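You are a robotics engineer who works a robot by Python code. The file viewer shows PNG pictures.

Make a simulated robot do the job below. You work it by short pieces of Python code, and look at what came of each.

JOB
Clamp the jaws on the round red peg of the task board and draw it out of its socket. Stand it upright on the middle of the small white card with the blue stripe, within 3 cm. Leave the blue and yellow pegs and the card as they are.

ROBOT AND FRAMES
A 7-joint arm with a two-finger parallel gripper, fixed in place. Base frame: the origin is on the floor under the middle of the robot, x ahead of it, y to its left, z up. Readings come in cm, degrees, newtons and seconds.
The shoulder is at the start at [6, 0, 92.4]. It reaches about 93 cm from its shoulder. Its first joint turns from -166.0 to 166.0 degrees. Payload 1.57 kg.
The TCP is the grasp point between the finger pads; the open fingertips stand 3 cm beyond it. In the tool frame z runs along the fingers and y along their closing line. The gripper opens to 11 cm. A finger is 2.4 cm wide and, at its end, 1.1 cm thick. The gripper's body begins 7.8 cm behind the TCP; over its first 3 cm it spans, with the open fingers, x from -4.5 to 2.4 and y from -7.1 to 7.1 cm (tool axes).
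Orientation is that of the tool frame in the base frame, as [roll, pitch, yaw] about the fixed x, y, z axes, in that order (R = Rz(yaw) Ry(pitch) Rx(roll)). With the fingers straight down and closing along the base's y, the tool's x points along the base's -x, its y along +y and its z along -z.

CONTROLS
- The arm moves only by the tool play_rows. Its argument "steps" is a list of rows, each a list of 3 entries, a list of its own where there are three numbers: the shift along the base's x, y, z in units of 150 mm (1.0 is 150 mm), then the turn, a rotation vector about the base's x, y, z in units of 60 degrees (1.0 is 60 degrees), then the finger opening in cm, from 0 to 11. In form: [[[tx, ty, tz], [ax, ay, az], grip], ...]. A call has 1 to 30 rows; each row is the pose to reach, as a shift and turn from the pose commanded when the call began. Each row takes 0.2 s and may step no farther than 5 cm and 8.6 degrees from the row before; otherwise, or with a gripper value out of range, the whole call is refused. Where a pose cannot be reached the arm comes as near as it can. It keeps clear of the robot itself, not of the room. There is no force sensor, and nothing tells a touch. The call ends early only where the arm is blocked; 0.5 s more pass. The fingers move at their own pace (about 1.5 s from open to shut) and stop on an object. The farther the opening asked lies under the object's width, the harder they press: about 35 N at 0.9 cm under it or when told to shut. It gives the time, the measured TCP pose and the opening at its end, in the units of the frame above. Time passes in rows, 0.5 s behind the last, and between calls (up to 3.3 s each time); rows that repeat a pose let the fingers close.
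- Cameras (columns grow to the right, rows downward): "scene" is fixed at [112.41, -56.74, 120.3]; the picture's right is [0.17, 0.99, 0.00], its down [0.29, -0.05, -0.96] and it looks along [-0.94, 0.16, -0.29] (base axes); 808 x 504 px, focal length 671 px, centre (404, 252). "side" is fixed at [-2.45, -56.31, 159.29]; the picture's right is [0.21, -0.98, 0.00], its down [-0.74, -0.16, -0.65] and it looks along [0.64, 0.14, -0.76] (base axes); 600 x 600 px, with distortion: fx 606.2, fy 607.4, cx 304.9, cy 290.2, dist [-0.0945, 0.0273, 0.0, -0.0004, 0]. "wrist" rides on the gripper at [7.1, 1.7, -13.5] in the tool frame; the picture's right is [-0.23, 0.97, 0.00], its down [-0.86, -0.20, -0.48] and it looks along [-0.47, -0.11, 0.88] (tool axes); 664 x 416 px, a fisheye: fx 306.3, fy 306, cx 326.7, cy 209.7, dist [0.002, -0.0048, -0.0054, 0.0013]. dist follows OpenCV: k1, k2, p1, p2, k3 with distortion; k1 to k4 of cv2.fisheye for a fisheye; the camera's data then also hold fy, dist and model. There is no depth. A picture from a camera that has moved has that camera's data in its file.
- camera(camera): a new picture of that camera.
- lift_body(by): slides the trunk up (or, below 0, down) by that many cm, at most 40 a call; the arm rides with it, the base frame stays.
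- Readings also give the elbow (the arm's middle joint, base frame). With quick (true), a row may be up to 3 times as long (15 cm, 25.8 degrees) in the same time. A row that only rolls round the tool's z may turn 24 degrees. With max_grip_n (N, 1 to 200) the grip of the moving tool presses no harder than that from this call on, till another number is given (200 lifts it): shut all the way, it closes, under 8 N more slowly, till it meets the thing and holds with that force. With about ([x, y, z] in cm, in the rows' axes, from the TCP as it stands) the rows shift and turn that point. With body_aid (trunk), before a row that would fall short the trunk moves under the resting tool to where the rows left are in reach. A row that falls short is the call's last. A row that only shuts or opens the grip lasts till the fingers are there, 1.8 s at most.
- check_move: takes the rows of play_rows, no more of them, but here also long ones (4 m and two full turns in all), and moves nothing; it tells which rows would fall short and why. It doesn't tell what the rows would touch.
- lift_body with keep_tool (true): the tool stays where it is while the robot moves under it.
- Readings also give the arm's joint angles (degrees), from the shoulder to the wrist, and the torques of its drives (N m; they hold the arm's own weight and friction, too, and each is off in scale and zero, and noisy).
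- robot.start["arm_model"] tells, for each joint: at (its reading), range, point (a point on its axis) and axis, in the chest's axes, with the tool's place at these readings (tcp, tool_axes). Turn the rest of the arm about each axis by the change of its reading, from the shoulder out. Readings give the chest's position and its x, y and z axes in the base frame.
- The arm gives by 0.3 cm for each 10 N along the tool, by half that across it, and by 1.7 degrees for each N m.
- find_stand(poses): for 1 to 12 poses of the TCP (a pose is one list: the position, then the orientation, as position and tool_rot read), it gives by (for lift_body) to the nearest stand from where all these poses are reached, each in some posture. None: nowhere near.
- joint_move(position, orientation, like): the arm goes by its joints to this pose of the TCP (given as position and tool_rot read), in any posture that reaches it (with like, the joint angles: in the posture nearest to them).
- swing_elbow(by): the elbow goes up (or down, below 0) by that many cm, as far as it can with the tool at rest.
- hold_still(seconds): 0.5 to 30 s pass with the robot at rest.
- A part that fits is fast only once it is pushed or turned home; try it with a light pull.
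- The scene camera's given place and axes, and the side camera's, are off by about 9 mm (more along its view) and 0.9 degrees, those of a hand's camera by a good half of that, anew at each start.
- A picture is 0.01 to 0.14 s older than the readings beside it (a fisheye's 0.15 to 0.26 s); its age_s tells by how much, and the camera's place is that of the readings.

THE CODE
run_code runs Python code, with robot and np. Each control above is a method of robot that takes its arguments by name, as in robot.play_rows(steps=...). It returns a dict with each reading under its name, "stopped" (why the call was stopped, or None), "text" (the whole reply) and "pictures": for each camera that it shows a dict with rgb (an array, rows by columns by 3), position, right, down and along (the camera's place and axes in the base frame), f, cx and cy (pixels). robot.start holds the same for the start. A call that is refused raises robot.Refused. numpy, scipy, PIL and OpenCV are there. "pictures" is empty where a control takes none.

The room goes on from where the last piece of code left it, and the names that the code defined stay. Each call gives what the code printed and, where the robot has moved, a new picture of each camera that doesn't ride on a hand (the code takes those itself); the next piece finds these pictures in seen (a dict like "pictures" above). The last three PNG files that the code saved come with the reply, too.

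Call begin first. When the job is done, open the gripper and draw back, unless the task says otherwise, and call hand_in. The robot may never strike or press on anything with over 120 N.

Request:
begin()

```text
The code runs in /workdir/runs/start0.
clock: 0.0
position: [44.74, -20.23, 113.54]
tool_rot: [-180.0, 0.0, 180.0]
finger_gap: 11.0
joint angles: [27.6, 9.0, 5.5, 56.2, -0.1, 109.3, -27.6]
joint torques: [0.01, -13.6, -12.84, -7.53, -0.04, 0.01, -0.01]
elbow: [14.68, -4.84, 121.89]
trunk travel left (down, up): [-33.1, 25.9]
chest position: [-0.02, 0.06, 92.53]
chest axes: [[1.0, 0.0, 0.0], [0.0, 1.0, 0.0], [0.0, 0.0, 1.0]]
at 0 s; pictures: scene, side
```

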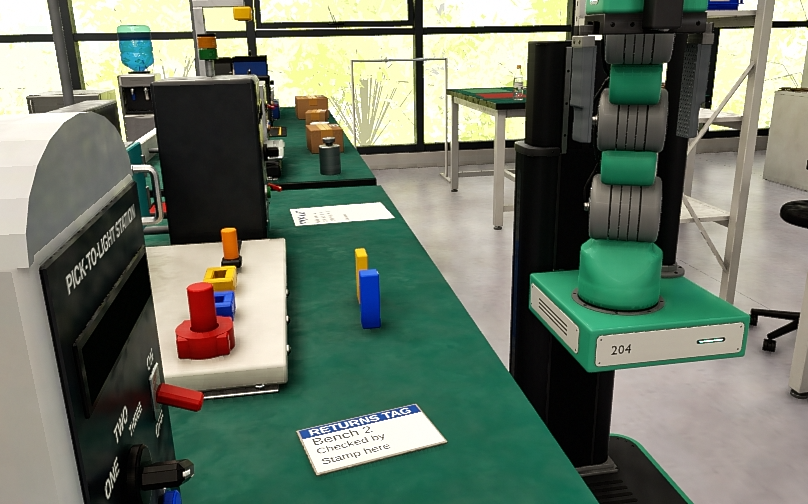

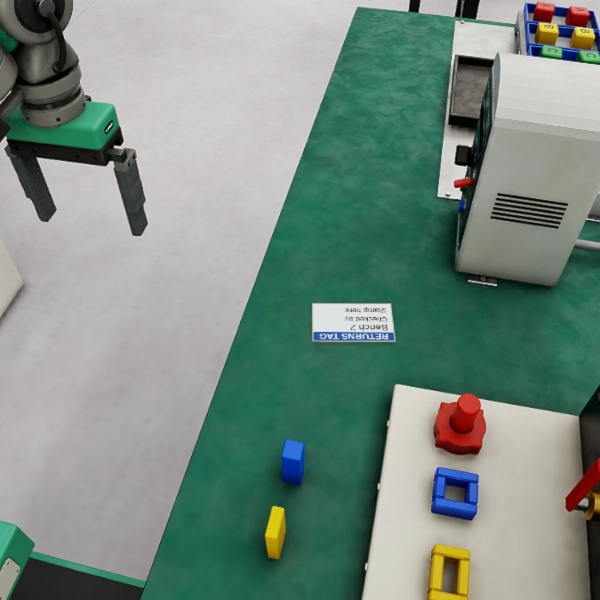

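```python
import cv2
from PIL import Image
s=robot.start
for k,v in s.items():
    if k not in('pictures',): print(k, v)
for k,p in s['pictures'].items():
    print(k,{a:b for a,b in p.items() if a!='rgb'})
w=robot.camera(camera='wrist')
print(w['text'])
p=w['pictures']['wrist']
print({a:b for a,b in p.items() if a!='rgb'})
Image.fromarray(p['rgb']).save('w.png')
Image.fromarray(s['pictures']['scene']['rgb']).crop((130,200,470,500)).resize((1360,1200),Image.LANCZOS).save('a.png')
Image.fromarray(s['pictures']['side']['rgb']).crop((250,280,600,600)).resize((1400,1280),Image.LANCZOS).save('b.png')
```

```text
stopped None
text clock: 0.0
position: [44.74, -20.23, 113.54]
tool_rot: [-180.0, 0.0, 180.0]
finger_gap: 11.0
joint angles: [27.6, 9.0, 5.5, 56.2, -0.1, 109.3, -27.6]
joint torques: [0.01, -13.6, -12.84, -7.53, -0.04, 0.01, -0.01]
elbow: [14.68, -4.84, 121.89]
trunk travel left (down, up): [-33.1, 25.9]
chest position: [-0.02, 0.06, 92.53]
chest axes: [[1.0, 0.0, 0.0], [0.0, 1.0, 0.0], [0.0, 0.0, 1.0]]
clock 0.0
position [44.74, -20.23, 113.54]
tool_rot [-180.0, 0.0, 180.0]
finger_gap 11.0
joint angles [27.6, 9.0, 5.5, 56.2, -0.1, 109.3, -27.6]
joint torques [0.01, -13.6, -12.84, -7.53, -0.04, 0.01, -0.01]
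elbow [14.68, -4.84, 121.89]
trunk travel left (down, up) [-33.1, 25.9]
chest position [-0.02, 0.06, 92.53]
chest axes [[1.0, 0.0, 0.0], [0.0, 1.0, 0.0], [0.0, 0.0, 1.0]]
arm_model {'at': [27.6, 8.99, 5.49, 56.19, -0.05, 109.33, -27.56], 'range': [[-164.0, 164.0], [-84.0, 118.0], [-26.0, 95.0], [2.0, 147.0], [-84.0, 84.0], [-115.0, 115.0], [-172.0, 172.0]], 'point': [[6.0, 0.0, -16.4], [6.0, 0.0, 0.01], [8.16, -1.13, 15.46], [14.81, -4.61, 29.67], [38.22, -16.85, 42.87], [44.68, -20.22, 45.43], [44.68, -20.22, 38.43]], 'axis': [[0.0, 0.0, -1.0], [0.4633, 0.8862, 0.0], [0.4633, 0.8862, 0.0], [0.4633, 0.8862, 0.0], [0.2934, -0.1534, -0.9436], [0.4626, 0.8866, -0.0003], [-0.0001, -0.0003, -1.0]], 'slides': [False, False, False, False, False, False, False], 'tcp': [44.68, -20.23, 21.13], 'tool_axes': [[-1.0, -0.0001, 0.0001], [-0.0001, 1.0, -0.0003], [-0.0001, -0.0003, -1.0]]}
scene {'position': array([112.41, -56.74, 120.3 ]), 'right': array([0.1663, 0.9861, 0.    ]), 'down': array([ 0.286 , -0.0482, -0.957 ]), 'along': array([-0.9437,  0.1592, -0.29  ]), 'f': 671.1, 'cx': 404.0, 'cy': 252.0, 'age_s': 0.104}
wrist {'position': array([ 37.49, -18.5 , 127.1 ]), 'right': array([ 2.266e-01,  9.740e-01, -3.000e-04]), 'down': array([ 0.855 , -0.1988,  0.4791]), 'along': array([ 0.4665, -0.1088, -0.8778]), 'f': 306.3, 'cx': 326.7, 'cy': 209.7, 'fy': 306.0, 'dist': array([ 0.002 , -0.0048, -0.0054,  0.0013]), 'model': 'fisheye', 'age_s': 0.178}
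side {'position': array([ -2.45, -56.31, 159.29]), 'right': array([ 0.2063, -0.9785,  0.    ]), 'down': array([-0.7396, -0.1559, -0.6548]), 'along': array([ 0.6407,  0.1351, -0.7558]), 'f': 606.2, 'cx': 304.9, 'cy': 290.2, 'fy': 607.4, 'dist': array([-0.0945,  0.0273,  0.    , -0.0004,  0.    ]), 'model': 'radial', 'age_s': 0.115}
taken
{'position': array([ 37.49, -18.5 , 127.1 ]), 'right': array([ 2.266e-01,  9.740e-01, -3.000e-04]), 'down': array([ 0.855 , -0.1988,  0.4791]), 'along': array([ 0.4665, -0.1088, -0.8778]), 'f': 306.3, 'cx': 326.7, 'cy': 209.7, 'fy': 306.0, 'dist': array([ 0.002 , -0.0048, -0.0054,  0.0013]), 'model': 'fisheye', 'age_s': 0.178}
at 0 s; pictures: w.png, a.png, b.png
```

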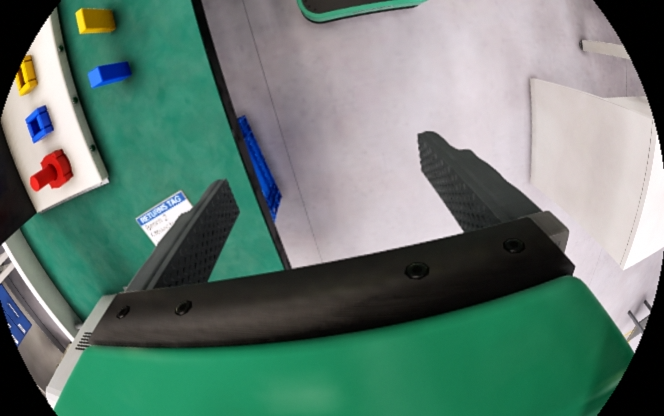

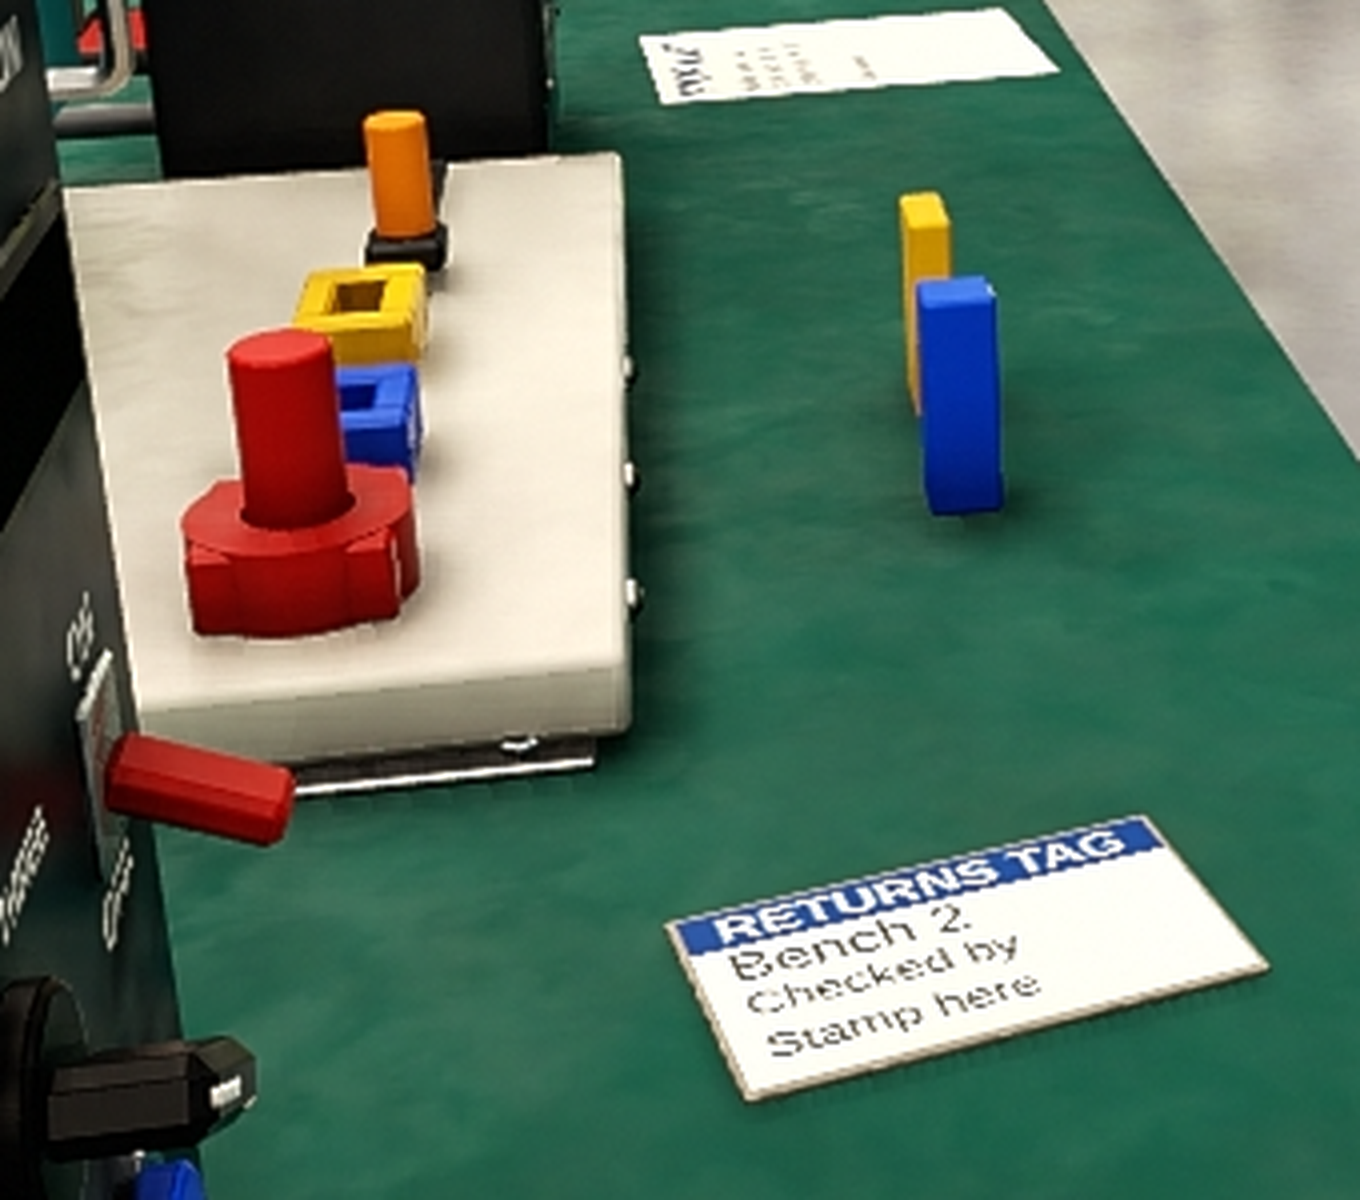

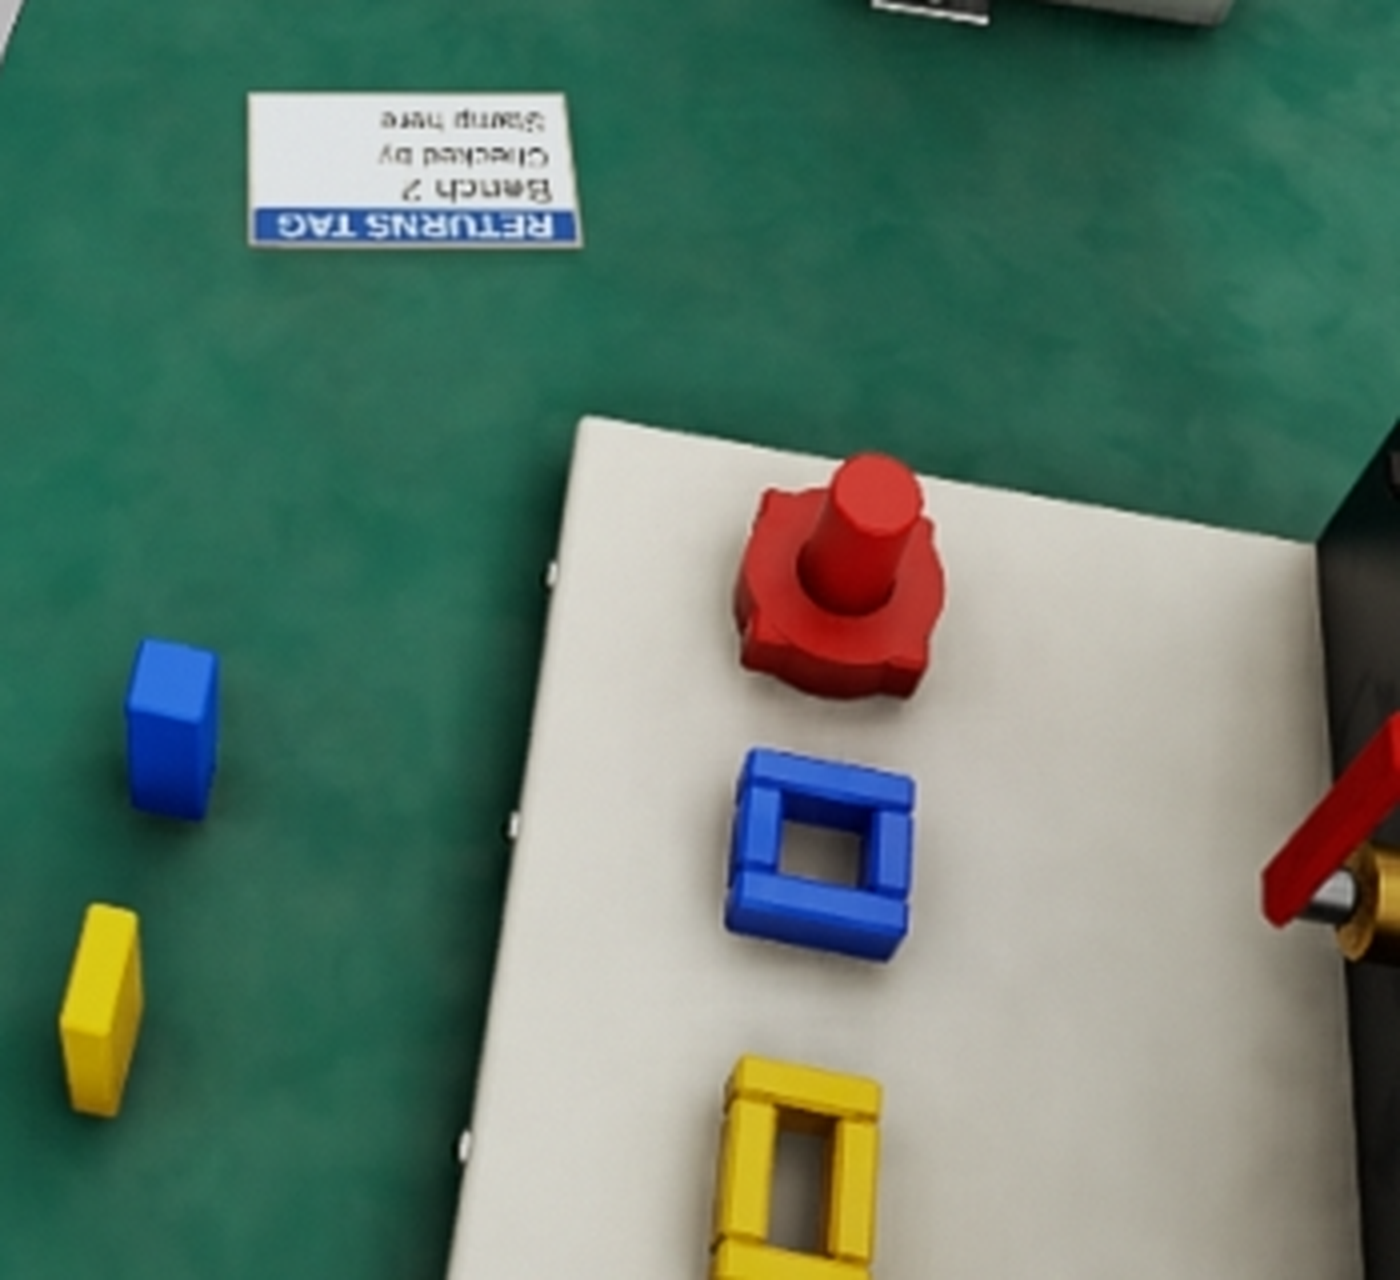

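```python
from scipy.spatial.transform import Rotation as Rot
def ray(p,u,v):
    f=p['f'];fy=p.get('fy',f);K=np.array([[f,0,p['cx']],[0,fy,p['cy']],[0,0,1.]])
    pt=np.array([[[u,v]]],float)
    m=p.get('model')
    if m=='fisheye':
        xd=(u-p['cx'])/f; yd=(v-p['cy'])/fy; td=np.hypot(xd,yd); k=p['dist']; t=td
        for i in range(30):
            t=td/(1+k[0]*t**2+k[1]*t**4+k[2]*t**6+k[3]*t**8)
        c=np.array([np.sin(t)*xd/td,np.sin(t)*yd/td,np.cos(t)])
    elif m=='radial':
        x,y=cv2.undistortPoints(pt,K,np.array(p['dist']))[0,0]; c=np.array([x,y,1])
    else: c=np.array([(u-p['cx'])/f,(v-p['cy'])/fy,1])
    d=c[0]*np.array(p['right'])+c[1]*np.array(p['down'])+c[2]*np.array(p['along'])
    return np.array(p['position'],float),d/np.linalg.norm(d)
def proj(p,X):
    d=np.array(X,float)-p['position']; c=np.array([d@p['right'],d@p['down'],d@p['along']])
    f=p['f'];fy=p.get('fy',f);m=p.get('model')
    if m=='fisheye':
        r=np.hypot(c[0],c[1]);t=np.arctan2(r,c[2]);k=p['dist'];td=t*(1+k[0]*t**2+k[1]*t**4+k[2]*t**6+k[3]*t**8)
        x,y=c[:2]/r*td
    else:
        x,y=c[:2]/c[2]
        if m=='radial':
            k1,k2,p1,p2,k3=p['dist'];r2=x*x+y*y;g=1+k1*r2+k2*r2**2+k3*r2**3
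            x,y=x*g+2*p1*x*y+p2*(r2+2*x*x),y*g+p1*(r2+2*y*y)+2*p2*x*y
    return np.array([p['cx']+f*x,p['cy']+fy*y])
def tri(*rays):
    A=np.zeros((3,3));b=np.zeros(3)
    for o,d in rays:
        M=np.eye(3)-np.outer(d,d);A+=M;b+=M@o
    X=np.linalg.solve(A,b)
    return X,[round(float(np.linalg.norm(np.cross(X-o,d))),2) for o,d in rays]
def onz(r,z):
    o,d=r;return o+d*(z-o[2])/d[2]
S=s['pictures']['scene'];D=s['pictures']['side'];W0=p
np.set_printoptions(precision=2,suppress=True)
def sc(x,y):return ray(S,130+x/4-.5,200+y/4-.5)
def sd(x,y):return ray(D,250+x/4-.5,280+y/4-.5)
for n,a,b in [('pegtop',(281,347),(876,494)),('c1',(667,921),(583,246)),('c2',(1145,814),(249,245)),('c3',(1270,967),(249,94)),('c4',(748,1101),(565,95)),('bluetop',(956,293),(172,680)),('yeltop',(924,208),(100,970)),('boardcorner',(626,662),(583,418)),('pegbase',(296,505),(848,573))]:
    X,e=tri(sc(*a),sd(*b));print(n,X,e,proj(W0,X))
```

```text
pegtop [ 38.47 -67.84  94.78] [0.29, 0.29] [ 37.96 180.53]
c1 [ 53.67 -58.03  84.63] [0.51, 0.51] [137.89 216.99]
c2 [ 51.06 -45.63  84.86] [0.48, 0.48] [184.05 189.89]
c3 [ 58.45 -44.07  84.77] [0.55, 0.55] [208.9  225.64]
c4 [ 61.11 -56.44  84.49] [0.56, 0.56] [161.72 247.89]
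bluetop [ 29.48 -47.76  92.17] [0.3, 0.3] [99.52 76.66]
yeltop [ 20.39 -47.8   92.38] [0.25, 0.25] [84.34 19.7 ]
boardcorner [ 44.4  -58.84  87.14] [0.46, 0.46] [105.93 179.18]
pegbase [ 38.41 -67.9   89.96] [0.34, 0.34] [ 55.03 168.99]
at 0 s; pictures: none, as the robot has not moved
```

```python
print('panel base',onz(ray(D,579,416),87.2),onz(ray(D,590,598),87.2))
cur={'pos':np.array(s['position'],float),'R':Rot.from_euler('xyz',s['tool_rot'],degrees=True),'grip':11.0}
def mkrows(pos=None,R=None,grip=None,step=2.5,astep=5,hold=0):
    pos=cur['pos'] if pos is None else np.array(pos,float)
    R=cur['R'] if R is None else R
    g=cur['grip'] if grip is None else grip
    d=pos-cur['pos']; rv=(R*cur['R'].inv()).as_rotvec(degrees=True)
    n=max(1,int(np.ceil(max(np.linalg.norm(d)/step,np.linalg.norm(rv)/astep))))
    rows=[[list(map(float,d*(i+1)/n/15)),list(map(float,rv*(i+1)/n/60)),float(g)] for i in range(n)]
    rows+= [rows[-1]]*hold
    return rows,pos,R,g
def go(pos=None,R=None,grip=None,step=2.5,astep=5,hold=0,**kw):
    rows,pos,R,g=mkrows(pos,R,grip,step,astep,hold)
    r=robot.play_rows(steps=rows,**kw)
    cur.update(pos=pos,R=R,grip=g)
    print(r['stopped'],r['position'],r['tool_rot'],r['finger_gap'],r['joint angles'],r['joint torques'])
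    return r
def wrist(name='w.png',scale=2):
    p=robot.camera(camera='wrist')['pictures']['wrist']
    im=Image.fromarray(p['rgb']);im.resize((im.width*scale,im.height*scale),Image.LANCZOS).save(name)
    return p
rows,*_=mkrows([42,-52,115])
print(robot.check_move(steps=rows)['text'])
print(robot.find_stand(poses=[[38.5,-67.8,93.5,180,0,180],[38.5,-67.8,105,180,0,180],[56,-51,90,180,0,180]])['text'])
```

```text
panel base [ 44.24 -84.59  87.2 ] [ 20.49 -84.31  87.2 ]
would fall short: row 5, 6, 7, 8, 9, 10, 11, 12, 13 (row 5: joint 6 at its end (1 is at the shoulder); short by 0.8 cm and 0.0 degrees; the last pose is in reach with the trunk moved by 20.0 cm; with body_aid the robot looks for a place from which the rows are in reach)
by: None
at 0 s; pictures: scene, side
```

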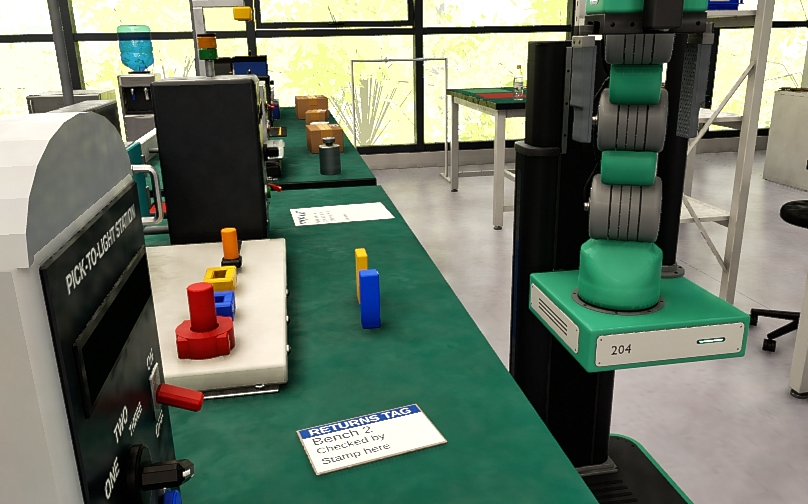

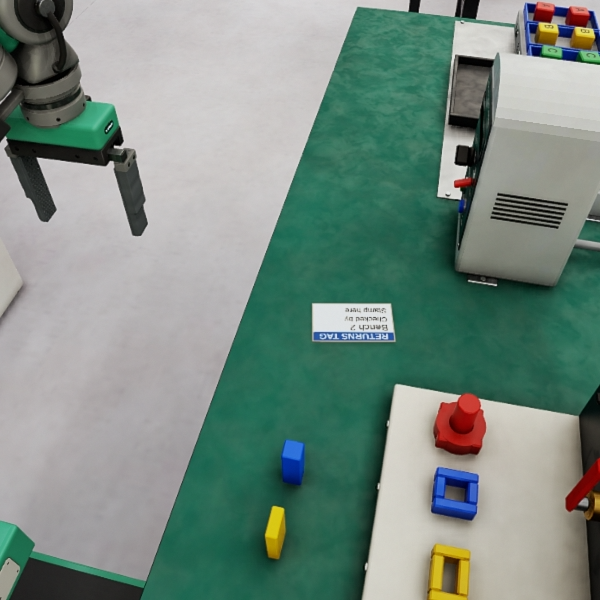

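```python
R0=Rot.from_matrix(np.diag([-1.,1,-1]))
def ori(phi,th): return Rot.from_euler('z',phi,degrees=True)*Rot.from_euler('y',-th,degrees=True)*R0
def pose(p,R): return list(map(float,p))+list(map(float,R.as_euler('xyz',degrees=True)))
for th in (15,20,25,30,35,45):
    r=robot.find_stand(poses=[pose([38.5,-67.8,93.5],ori(-64.4,th)),pose([38.5,-67.8,104],ori(-64.4,th)),pose([56,-51,90.5],ori(-45.6,th)),pose([56,-51,104],ori(-45.6,th))])
    print(th,r['text'])
```

```text
15 by: None
20 by: None
25 by: None
30 by: 20.0
35 by: 20.0
45 by: 20.0
at 0 s; pictures: scene, side
```

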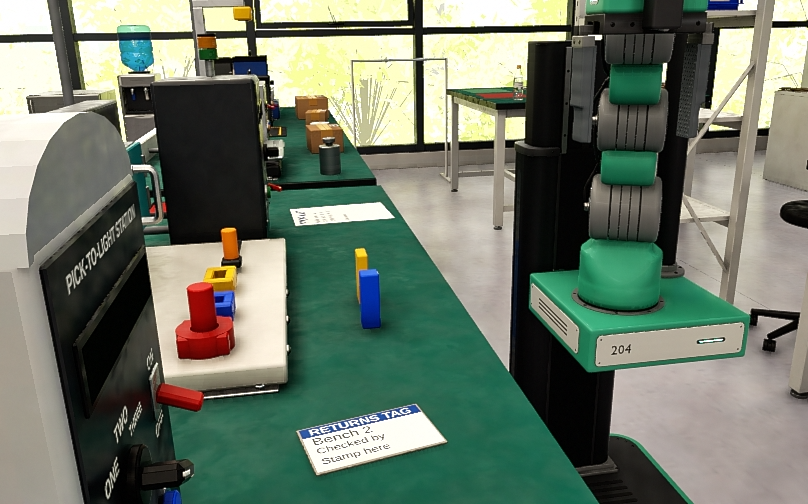

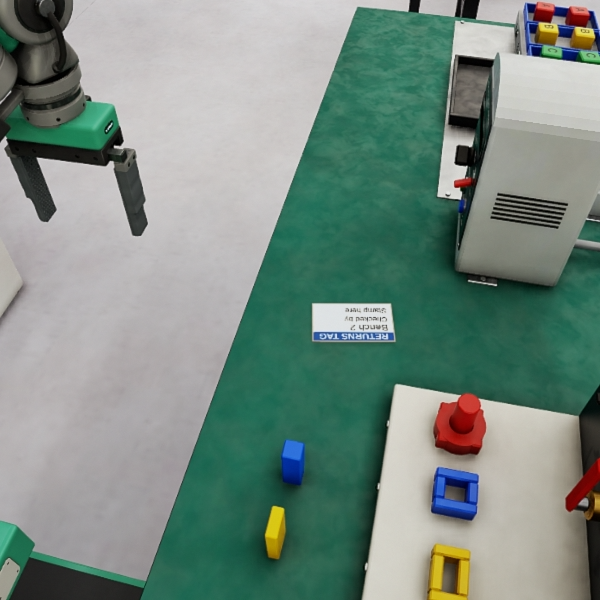

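```python
r=robot.lift_body(by=20)
print(r['text'])
cur['pos']=np.array(r['position'],float)
rows,*_=mkrows([34,-55,110],ori(-64.4,35))
print(len(rows),robot.check_move(steps=rows)['text'])
```

```text
clock: 2.9
position: [44.64, -20.16, 133.51]
tool_rot: [-180.0, 0.0, 180.0]
finger_gap: 11.0
joint angles: [27.6, 9.3, 5.1, 56.1, -0.1, 109.6, -27.6]
joint torques: [0.12, -13.37, -12.71, -7.59, 0.0, 0.1, 0.01]
elbow: [14.44, -4.55, 141.91]
trunk travel left (down, up): [-53.1, 5.9]
chest position: [0.02, -0.01, 112.22]
chest axes: [[1.0, 0.0, -0.0001], [0.0, 1.0, 0.0], [0.0001, 0.0, 1.0]]
18 every row is in reach
at 3 s; pictures: scene, side
```

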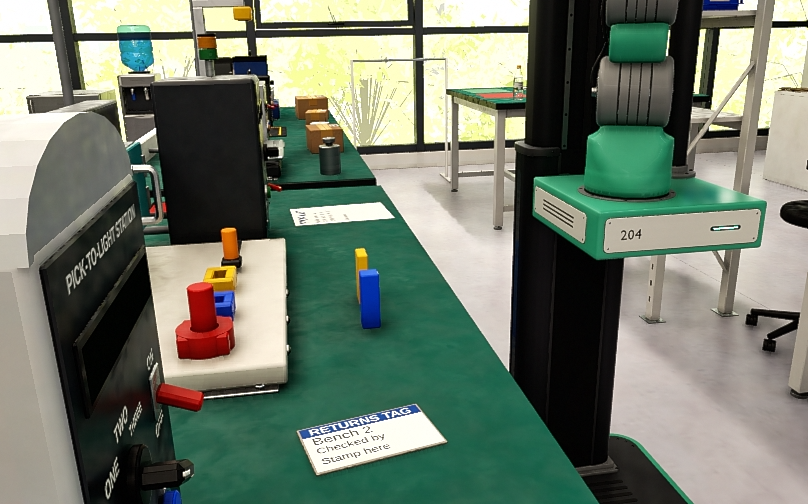

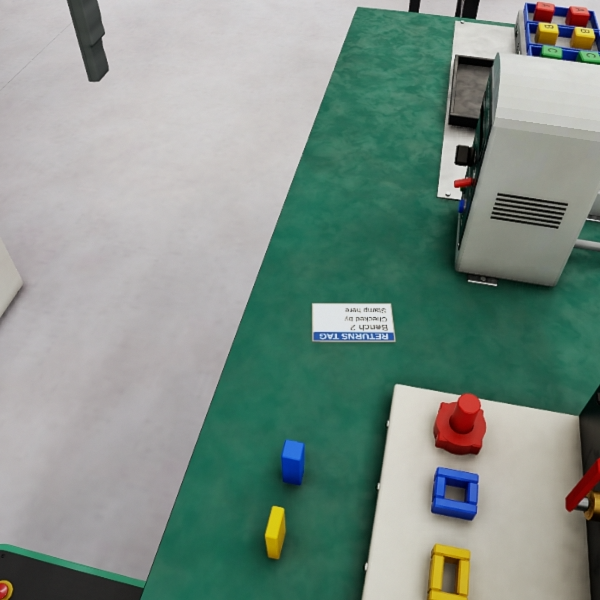

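```python
r=go([34,-55,110],ori(-64.4,35),step=2,astep=4)
print(r['text'])
W1=wrist()
print(proj(W1,[38.47,-67.84,94.78])*2)
```

```text
None [33.98, -55.06, 109.87] [179.9, 34.8, 115.8] 11.0 [62.6, 1.4, 28.5, 76.7, 1.1, 38.4, 0.6] [-0.59, -16.28, -16.0, -8.77, -0.03, -0.8, -0.05]
clock: 7.8
position: [33.98, -55.06, 109.87]
tool_rot: [179.9, 34.8, 115.8]
finger_gap: 11.0
joint angles: [62.6, 1.4, 28.5, 76.7, 1.1, 38.4, 0.6]
joint torques: [-0.59, -16.28, -16.0, -8.77, -0.03, -0.8, -0.05]
elbow: [11.23, -10.02, 137.06]
joints allow a turn about the tool's z of: [170.0, -170.0]
trunk travel left (down, up): [-53.1, 5.9]
chest position: [-0.08, -0.04, 109.61]
chest axes: [[1.0, 0.0, 0.0], [0.0, 1.0, 0.0], [0.0, 0.0, 1.0]]
[636.77 287.85]
at 8 s; pictures: scene, side, w.png
```

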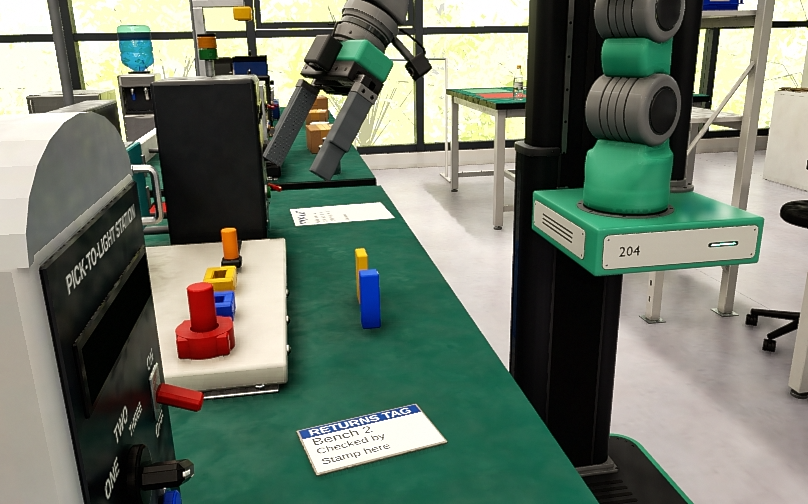

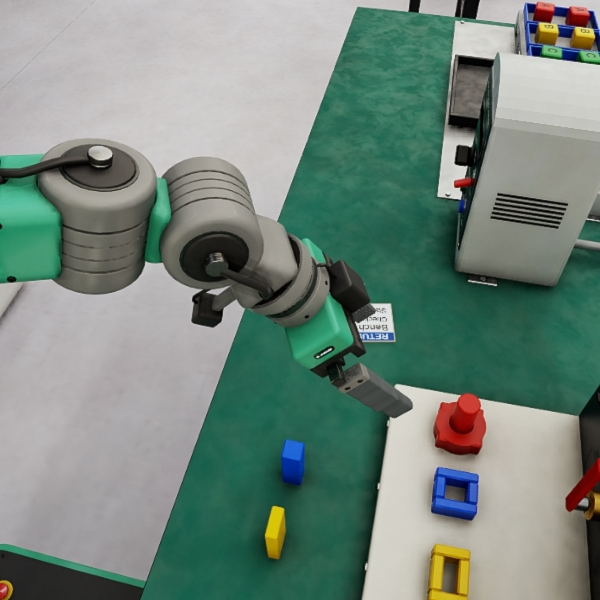

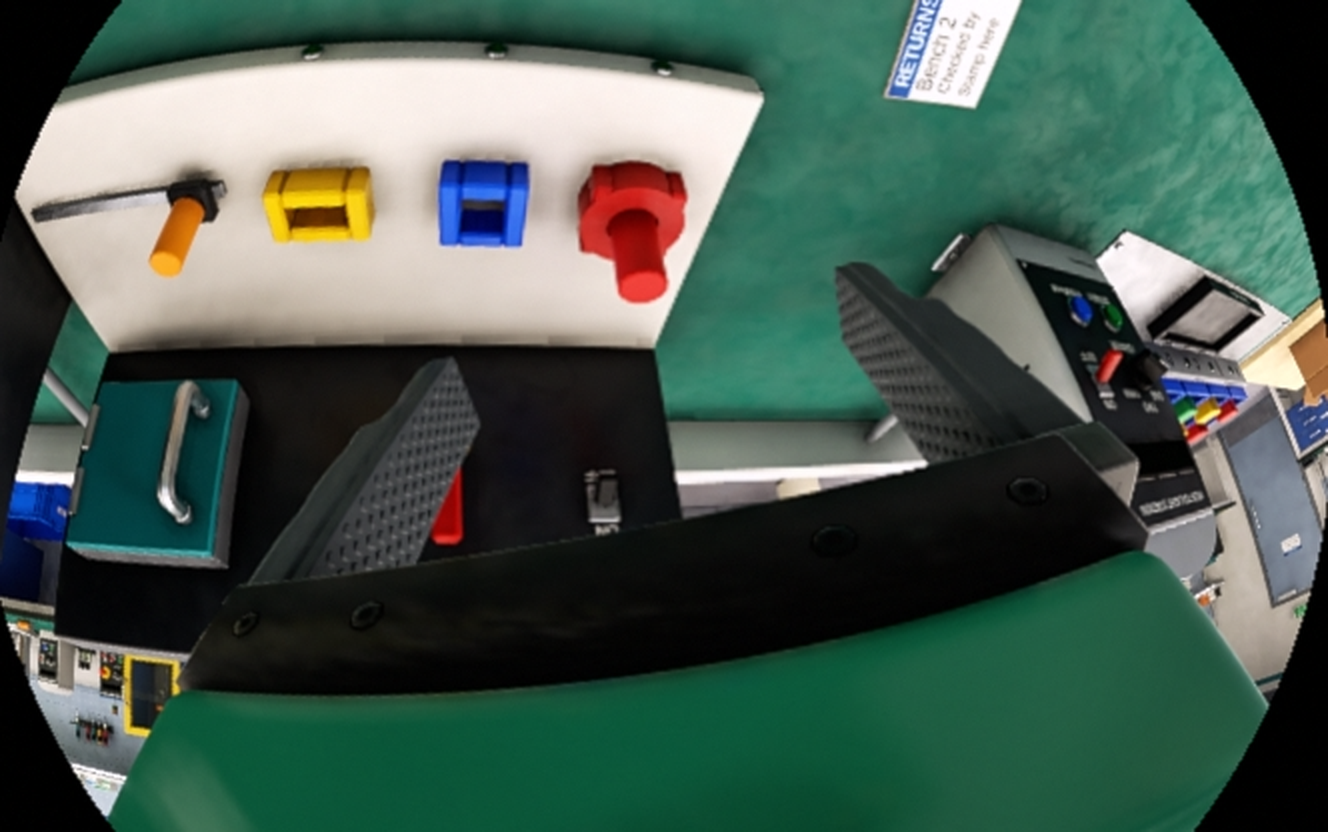

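```python
r=go([36.3,-63.2,102],ori(-64.4,35),grip=7,step=1.5,hold=3)
W2=wrist(scale=2)
print(proj(W2,[38.47,-67.84,94.78])*2)
def crop(p,c,half=60,sc=8,name='c.png',marks=()):
    from PIL import ImageDraw
    x0=int(c[0])-half;y0=int(c[1])-half
    im=Image.fromarray(p['rgb']).crop((x0,y0,x0+2*half,y0+2*half)).resize((2*half*sc,2*half*sc),Image.BICUBIC)
    d=ImageDraw.Draw(im)
    for m in marks:
        u=(m[0]+.5-x0)*sc;v=(m[1]+.5-y0)*sc
        d.ellipse((u-2,v-2,u+2,v+2),fill=(0,255,255))
    im.save(name);print(name,'origin',x0,y0,'scale',sc)
crop(W1,(318,120),name='c1.png');crop(W2,proj(W2,[38.47,-67.84,92]),name='c2.png')
```

```text
None [36.21, -63.19, 102.09] [180.0, 35.0, 115.8] 7.01 [64.5, 22.1, 27.1, 61.4, -0.3, 34.4, -0.1] [-0.48, -21.35, -17.21, -8.74, -0.03, -0.87, 0.05]
[653.68 309.64]
c1.png origin 258 60 scale 8
c2.png origin 262 68 scale 8
at 10 s; pictures: scene, side, w.png, c1.png, c2.png
```

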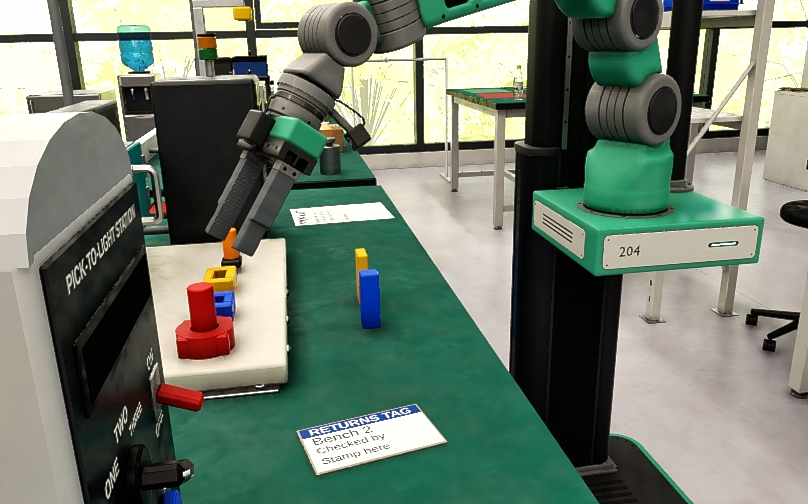

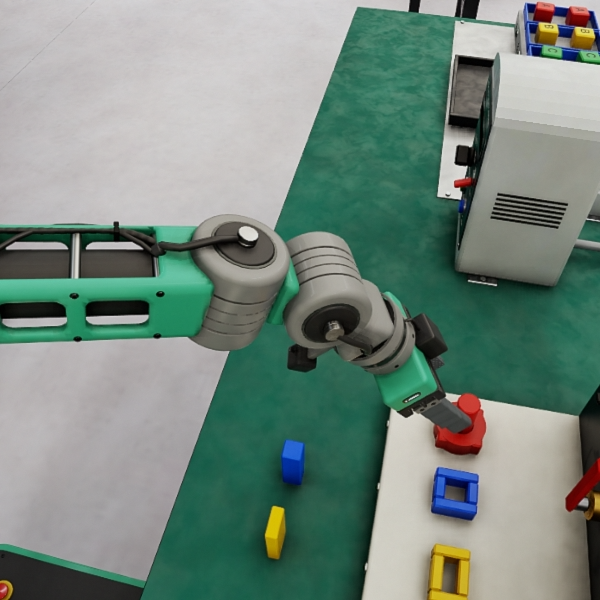

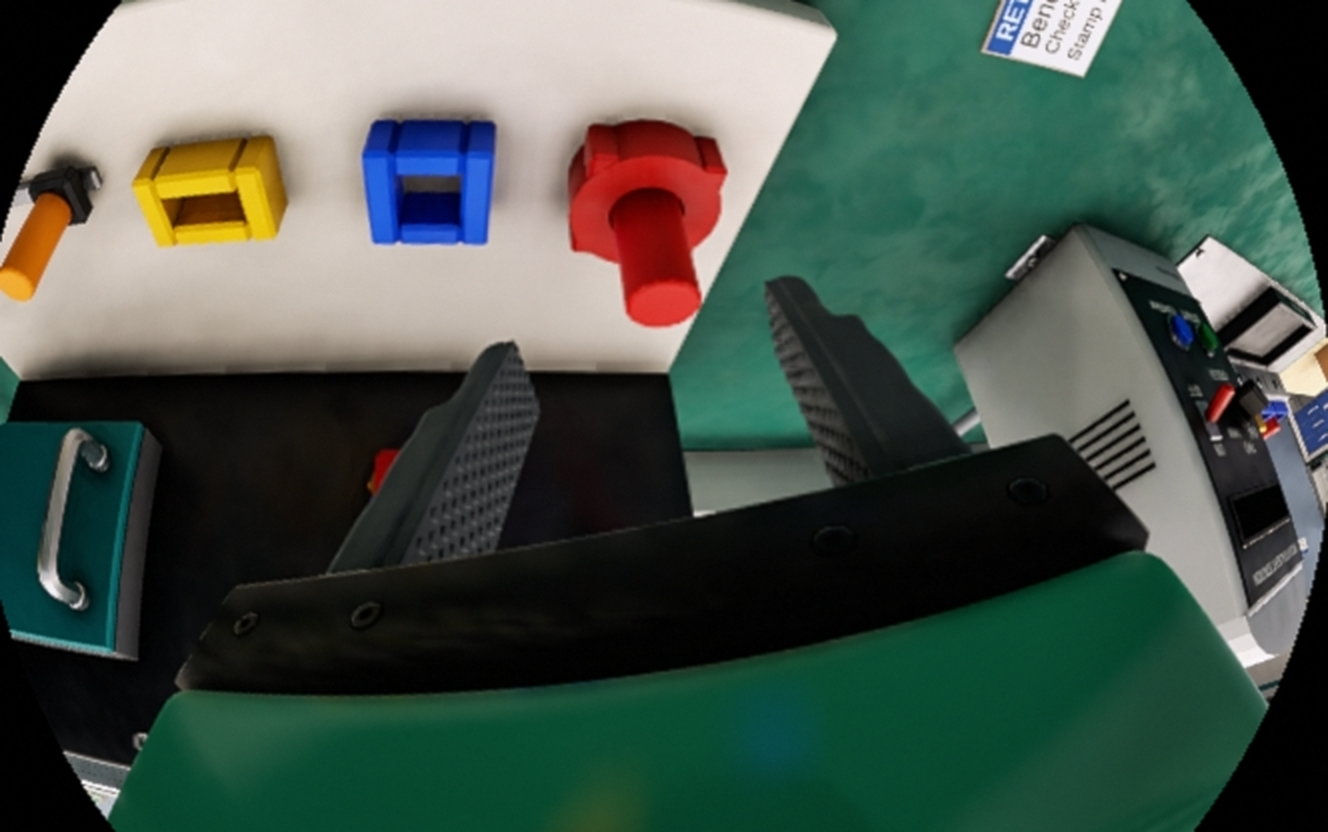

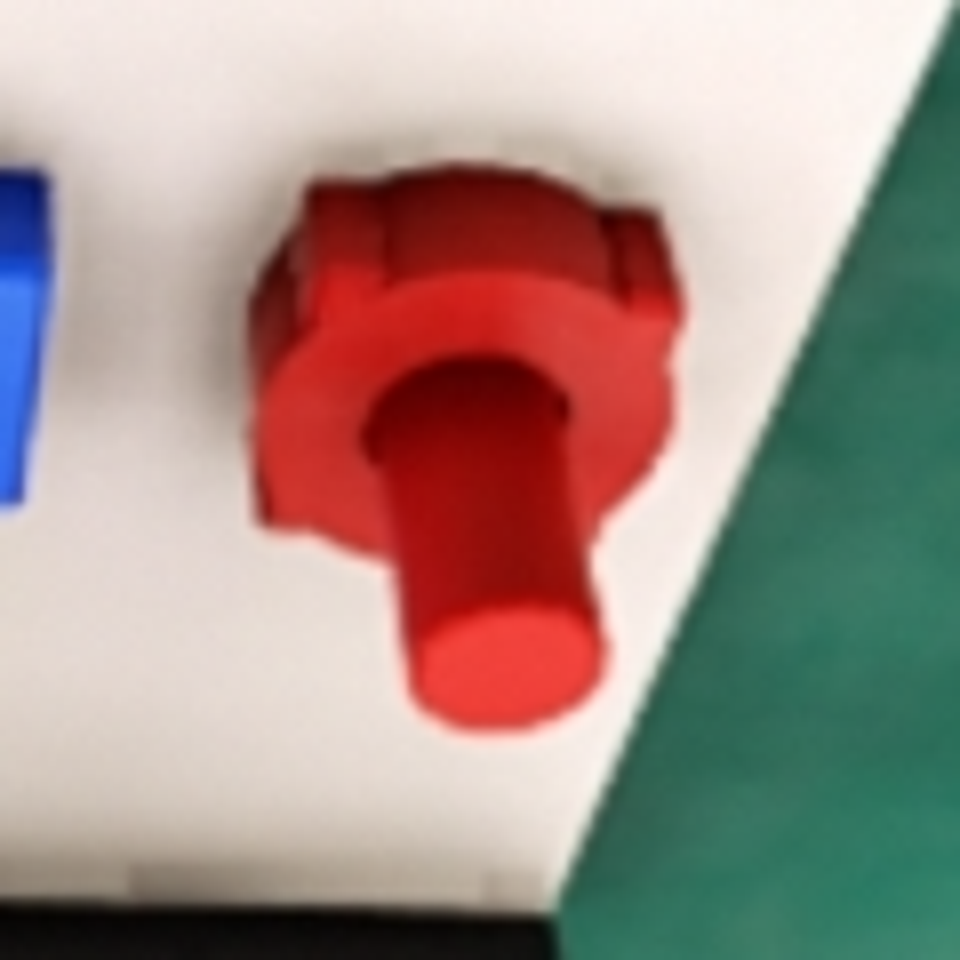

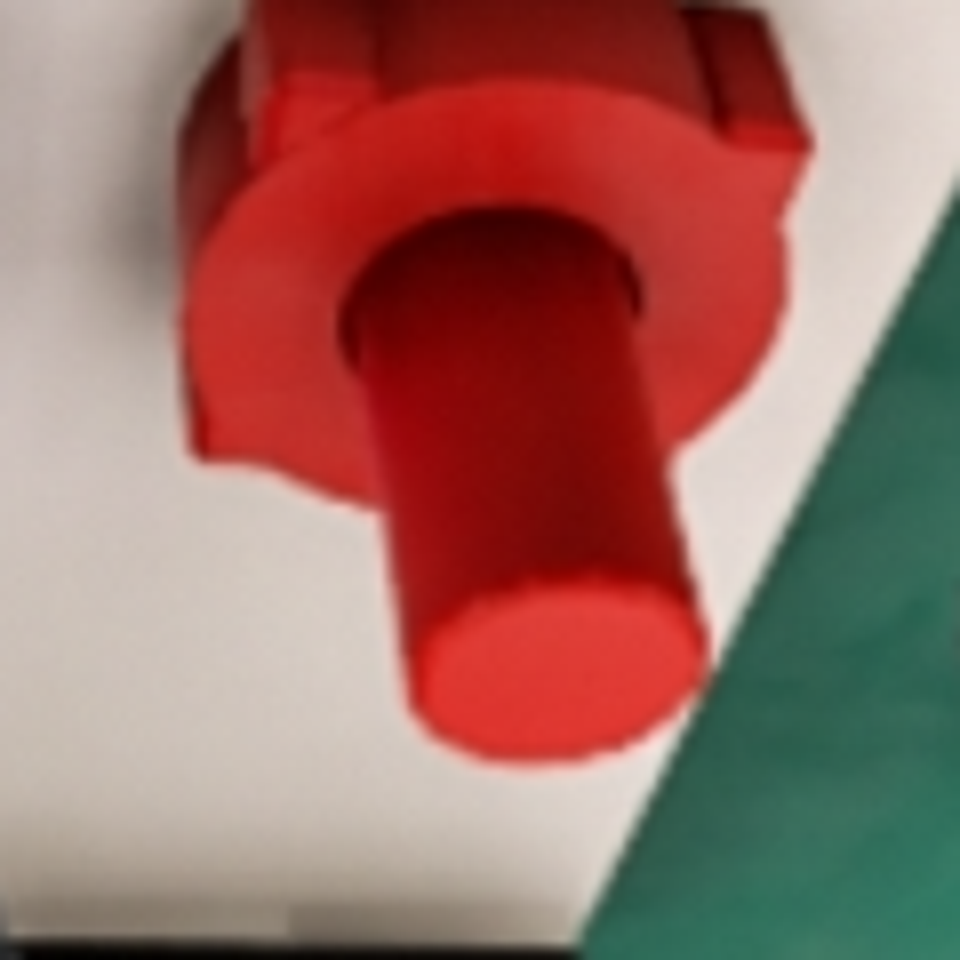

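```python
r2=r
def tool2base(r,v): return np.array(r['position'])+Rot.from_euler('xyz',r['tool_rot'],degrees=True).apply(v)
for y in(-3.5,3.5):
    for x in (1.2,-1.2):
        print(x,y,(proj(W2,tool2base(r2,[x,y,3]))+.5)*2)
seen2=dict(seen)
r3=go([45,-57,102],ori(-80,35),step=1.5,astep=3,hold=2)
W3=wrist(scale=2)
crop(W3,proj(W3,[38.47,-67.84,92]),name='c3.png')
```

```text
1.2 -3.5 [529.86 362.09]
-1.2 -3.5 [553.83 430.8 ]
1.2 3.5 [764.29 310.48]
-1.2 3.5 [776.47 384.56]
None [45.02, -57.08, 102.11] [179.8, 34.8, 99.9] 7.01 [46.8, 25.2, 25.5, 59.0, 23.2, 37.7, 13.6] [-0.34, -20.33, -17.52, -9.12, 0.26, -0.64, -0.04]
c3.png origin 188 116 scale 8
at 12 s; pictures: scene, side, w.png, c3.png
```

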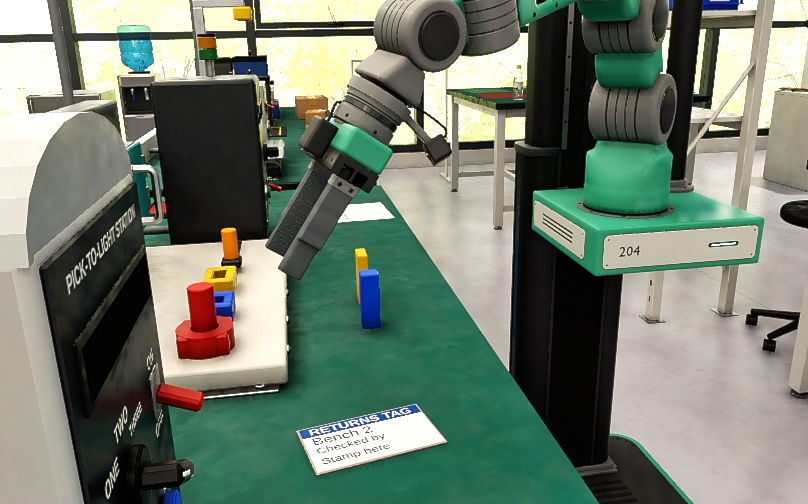

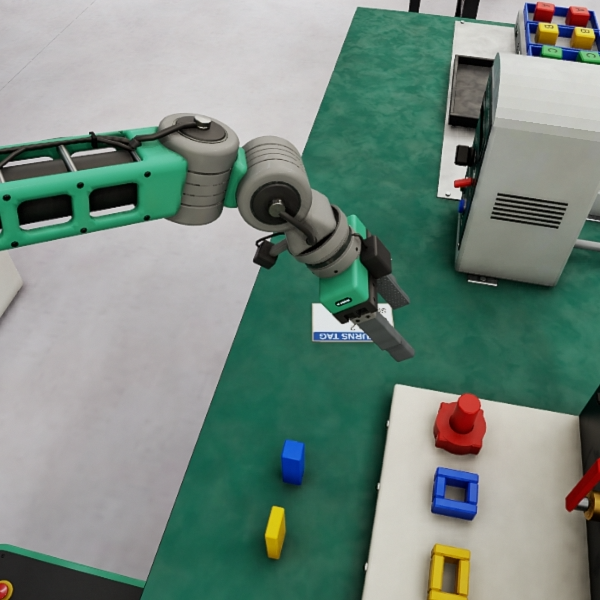

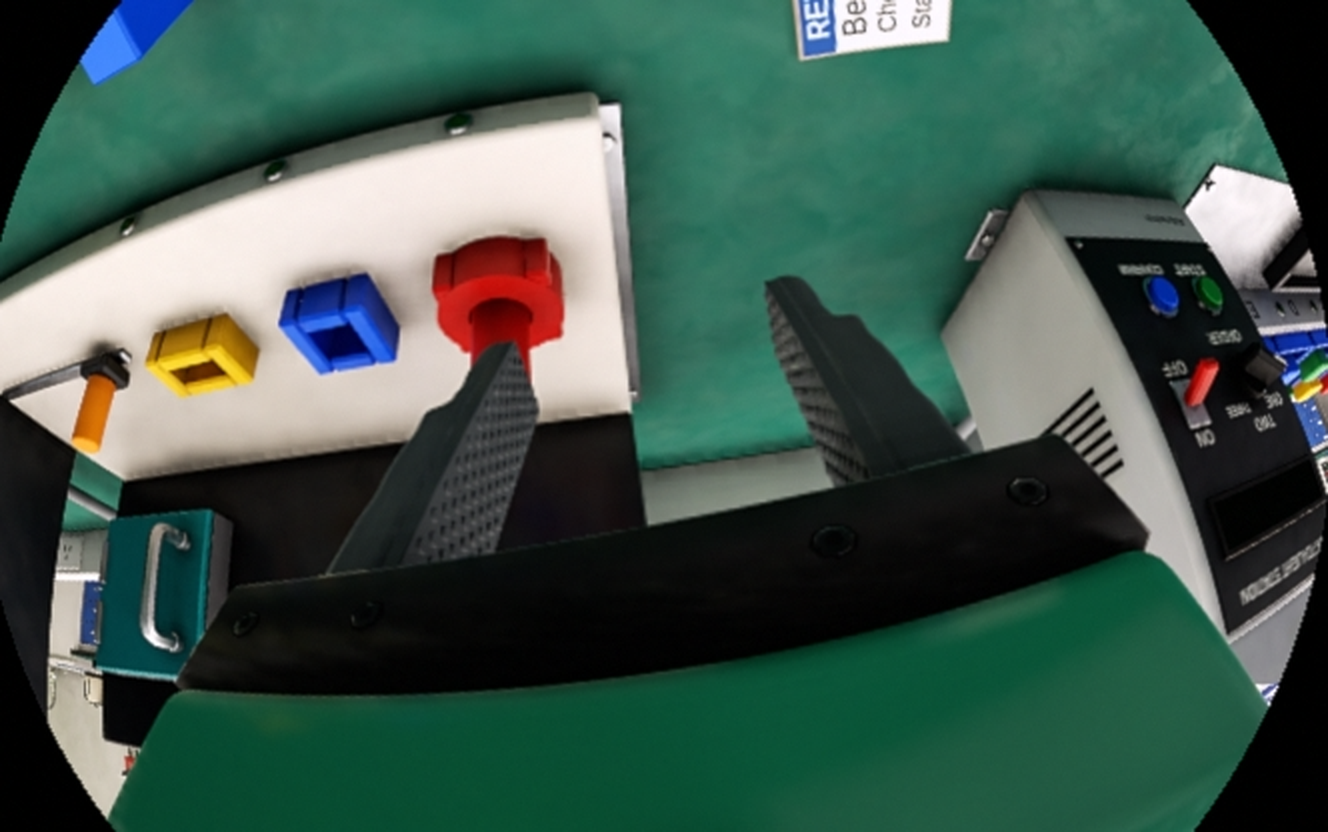

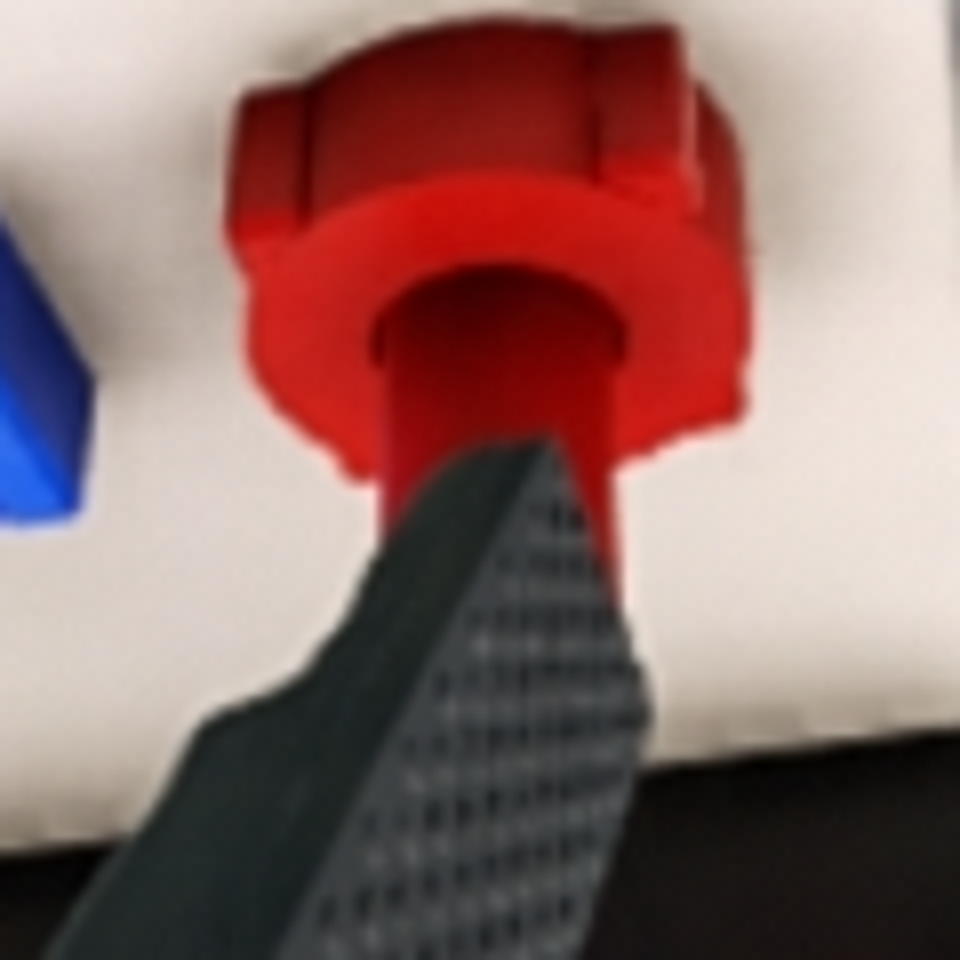

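```python
from PIL import ImageDraw
def sheet(items,name,half=12,sc=10,cols=6):
    n=len(items);sz=2*half*sc;rows=(n+cols-1)//cols
    out=Image.new('RGB',(cols*sz,rows*sz))
    for i,(lab,p,c) in enumerate(items):
        x0=int(round(c[0]))-half;y0=int(round(c[1]))-half
        im=Image.fromarray(p['rgb']).crop((x0,y0,x0+2*half,y0+2*half)).resize((sz,sz),Image.BICUBIC)
        d=ImageDraw.Draw(im);u=(c[0]+.5-x0)*sc;v=(c[1]+.5-y0)*sc
        d.ellipse((u-2,v-2,u+2,v+2),fill=(255,0,255));d.text((3,3),lab,fill=(255,255,0));d.rectangle((0,0,sz-1,sz-1),outline=(0,0,0))
        out.paste(im,((i%cols)*sz,(i//cols)*sz))
    out.save(name)
h=lambda x,y:(x/2-.5,y/2-.5)
c4s=lambda x,y:(130+x/4-.5,200+y/4-.5)
c4d=lambda x,y:(250+x/4-.5,280+y/4-.5)
c8=lambda o,x,y:(o[0]+x/8-.5,o[1]+y/8-.5)
cams={'S':S,'D':D,'W0':W0,'W1':W1,'W2':W2,'W3':W3}
obs={
'top':{'S':c4s(281,347),'D':c4d(876,494),'W1':c8((258,60),508,665),'W2':c8((262,68),561,671),'W0':(35.5,182.5)},
'hole':{'S':c4s(297,503),'D':c4d(847,570),'W1':c8((258,60),467,425),'W2':c8((262,68),491,312),'W3':c8((188,116),498,347)},
'c1':{'S':c4s(665,921),'D':c4d(584,247),'W1':h(884,98),'W2':h(980,53),'W3':h(799,60),'W0':(135,218)},
'c2':{'S':c4s(1145,814),'D':c4d(248,246),'W0':(182,190)},
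'c3':{'S':c4s(1271,967),'D':c4d(248,93)},
'c4':{'S':c4s(748,1102),'D':c4d(566,94),'W1':h(975,108),'W2':h(1084,76),'W3':h(949,42)},
'back':{'D':c4d(1315,545),'W1':h(655,348),'W2':h(668,374),'W3':h(632,412)},
'scr1':{'S':c4s(634,595),'D':c4d(552,575),'W1':h(662,67),'W3':h(457,124)},
'scr2':{'S':c4s(632,475),'D':c4d(513,826),'W1':h(496,50),'W3':h(275,171)},
'otop':{'S':c4s(394,119),'W1':h(165,263),'W2':h(16,284),'W3':h(86,443)},
'bluebtn':{'W1':h(1080,310),'W2':h(1183,330),'W3':h(1163,298)},
}
items=[(k+' '+c,cams[c],uv) for k,o in obs.items() for c,uv in o.items()]
sheet(items[:24],'a.png');sheet(items[24:],'b.png')
```

```text
at 12 s; pictures: a.png, b.png
```

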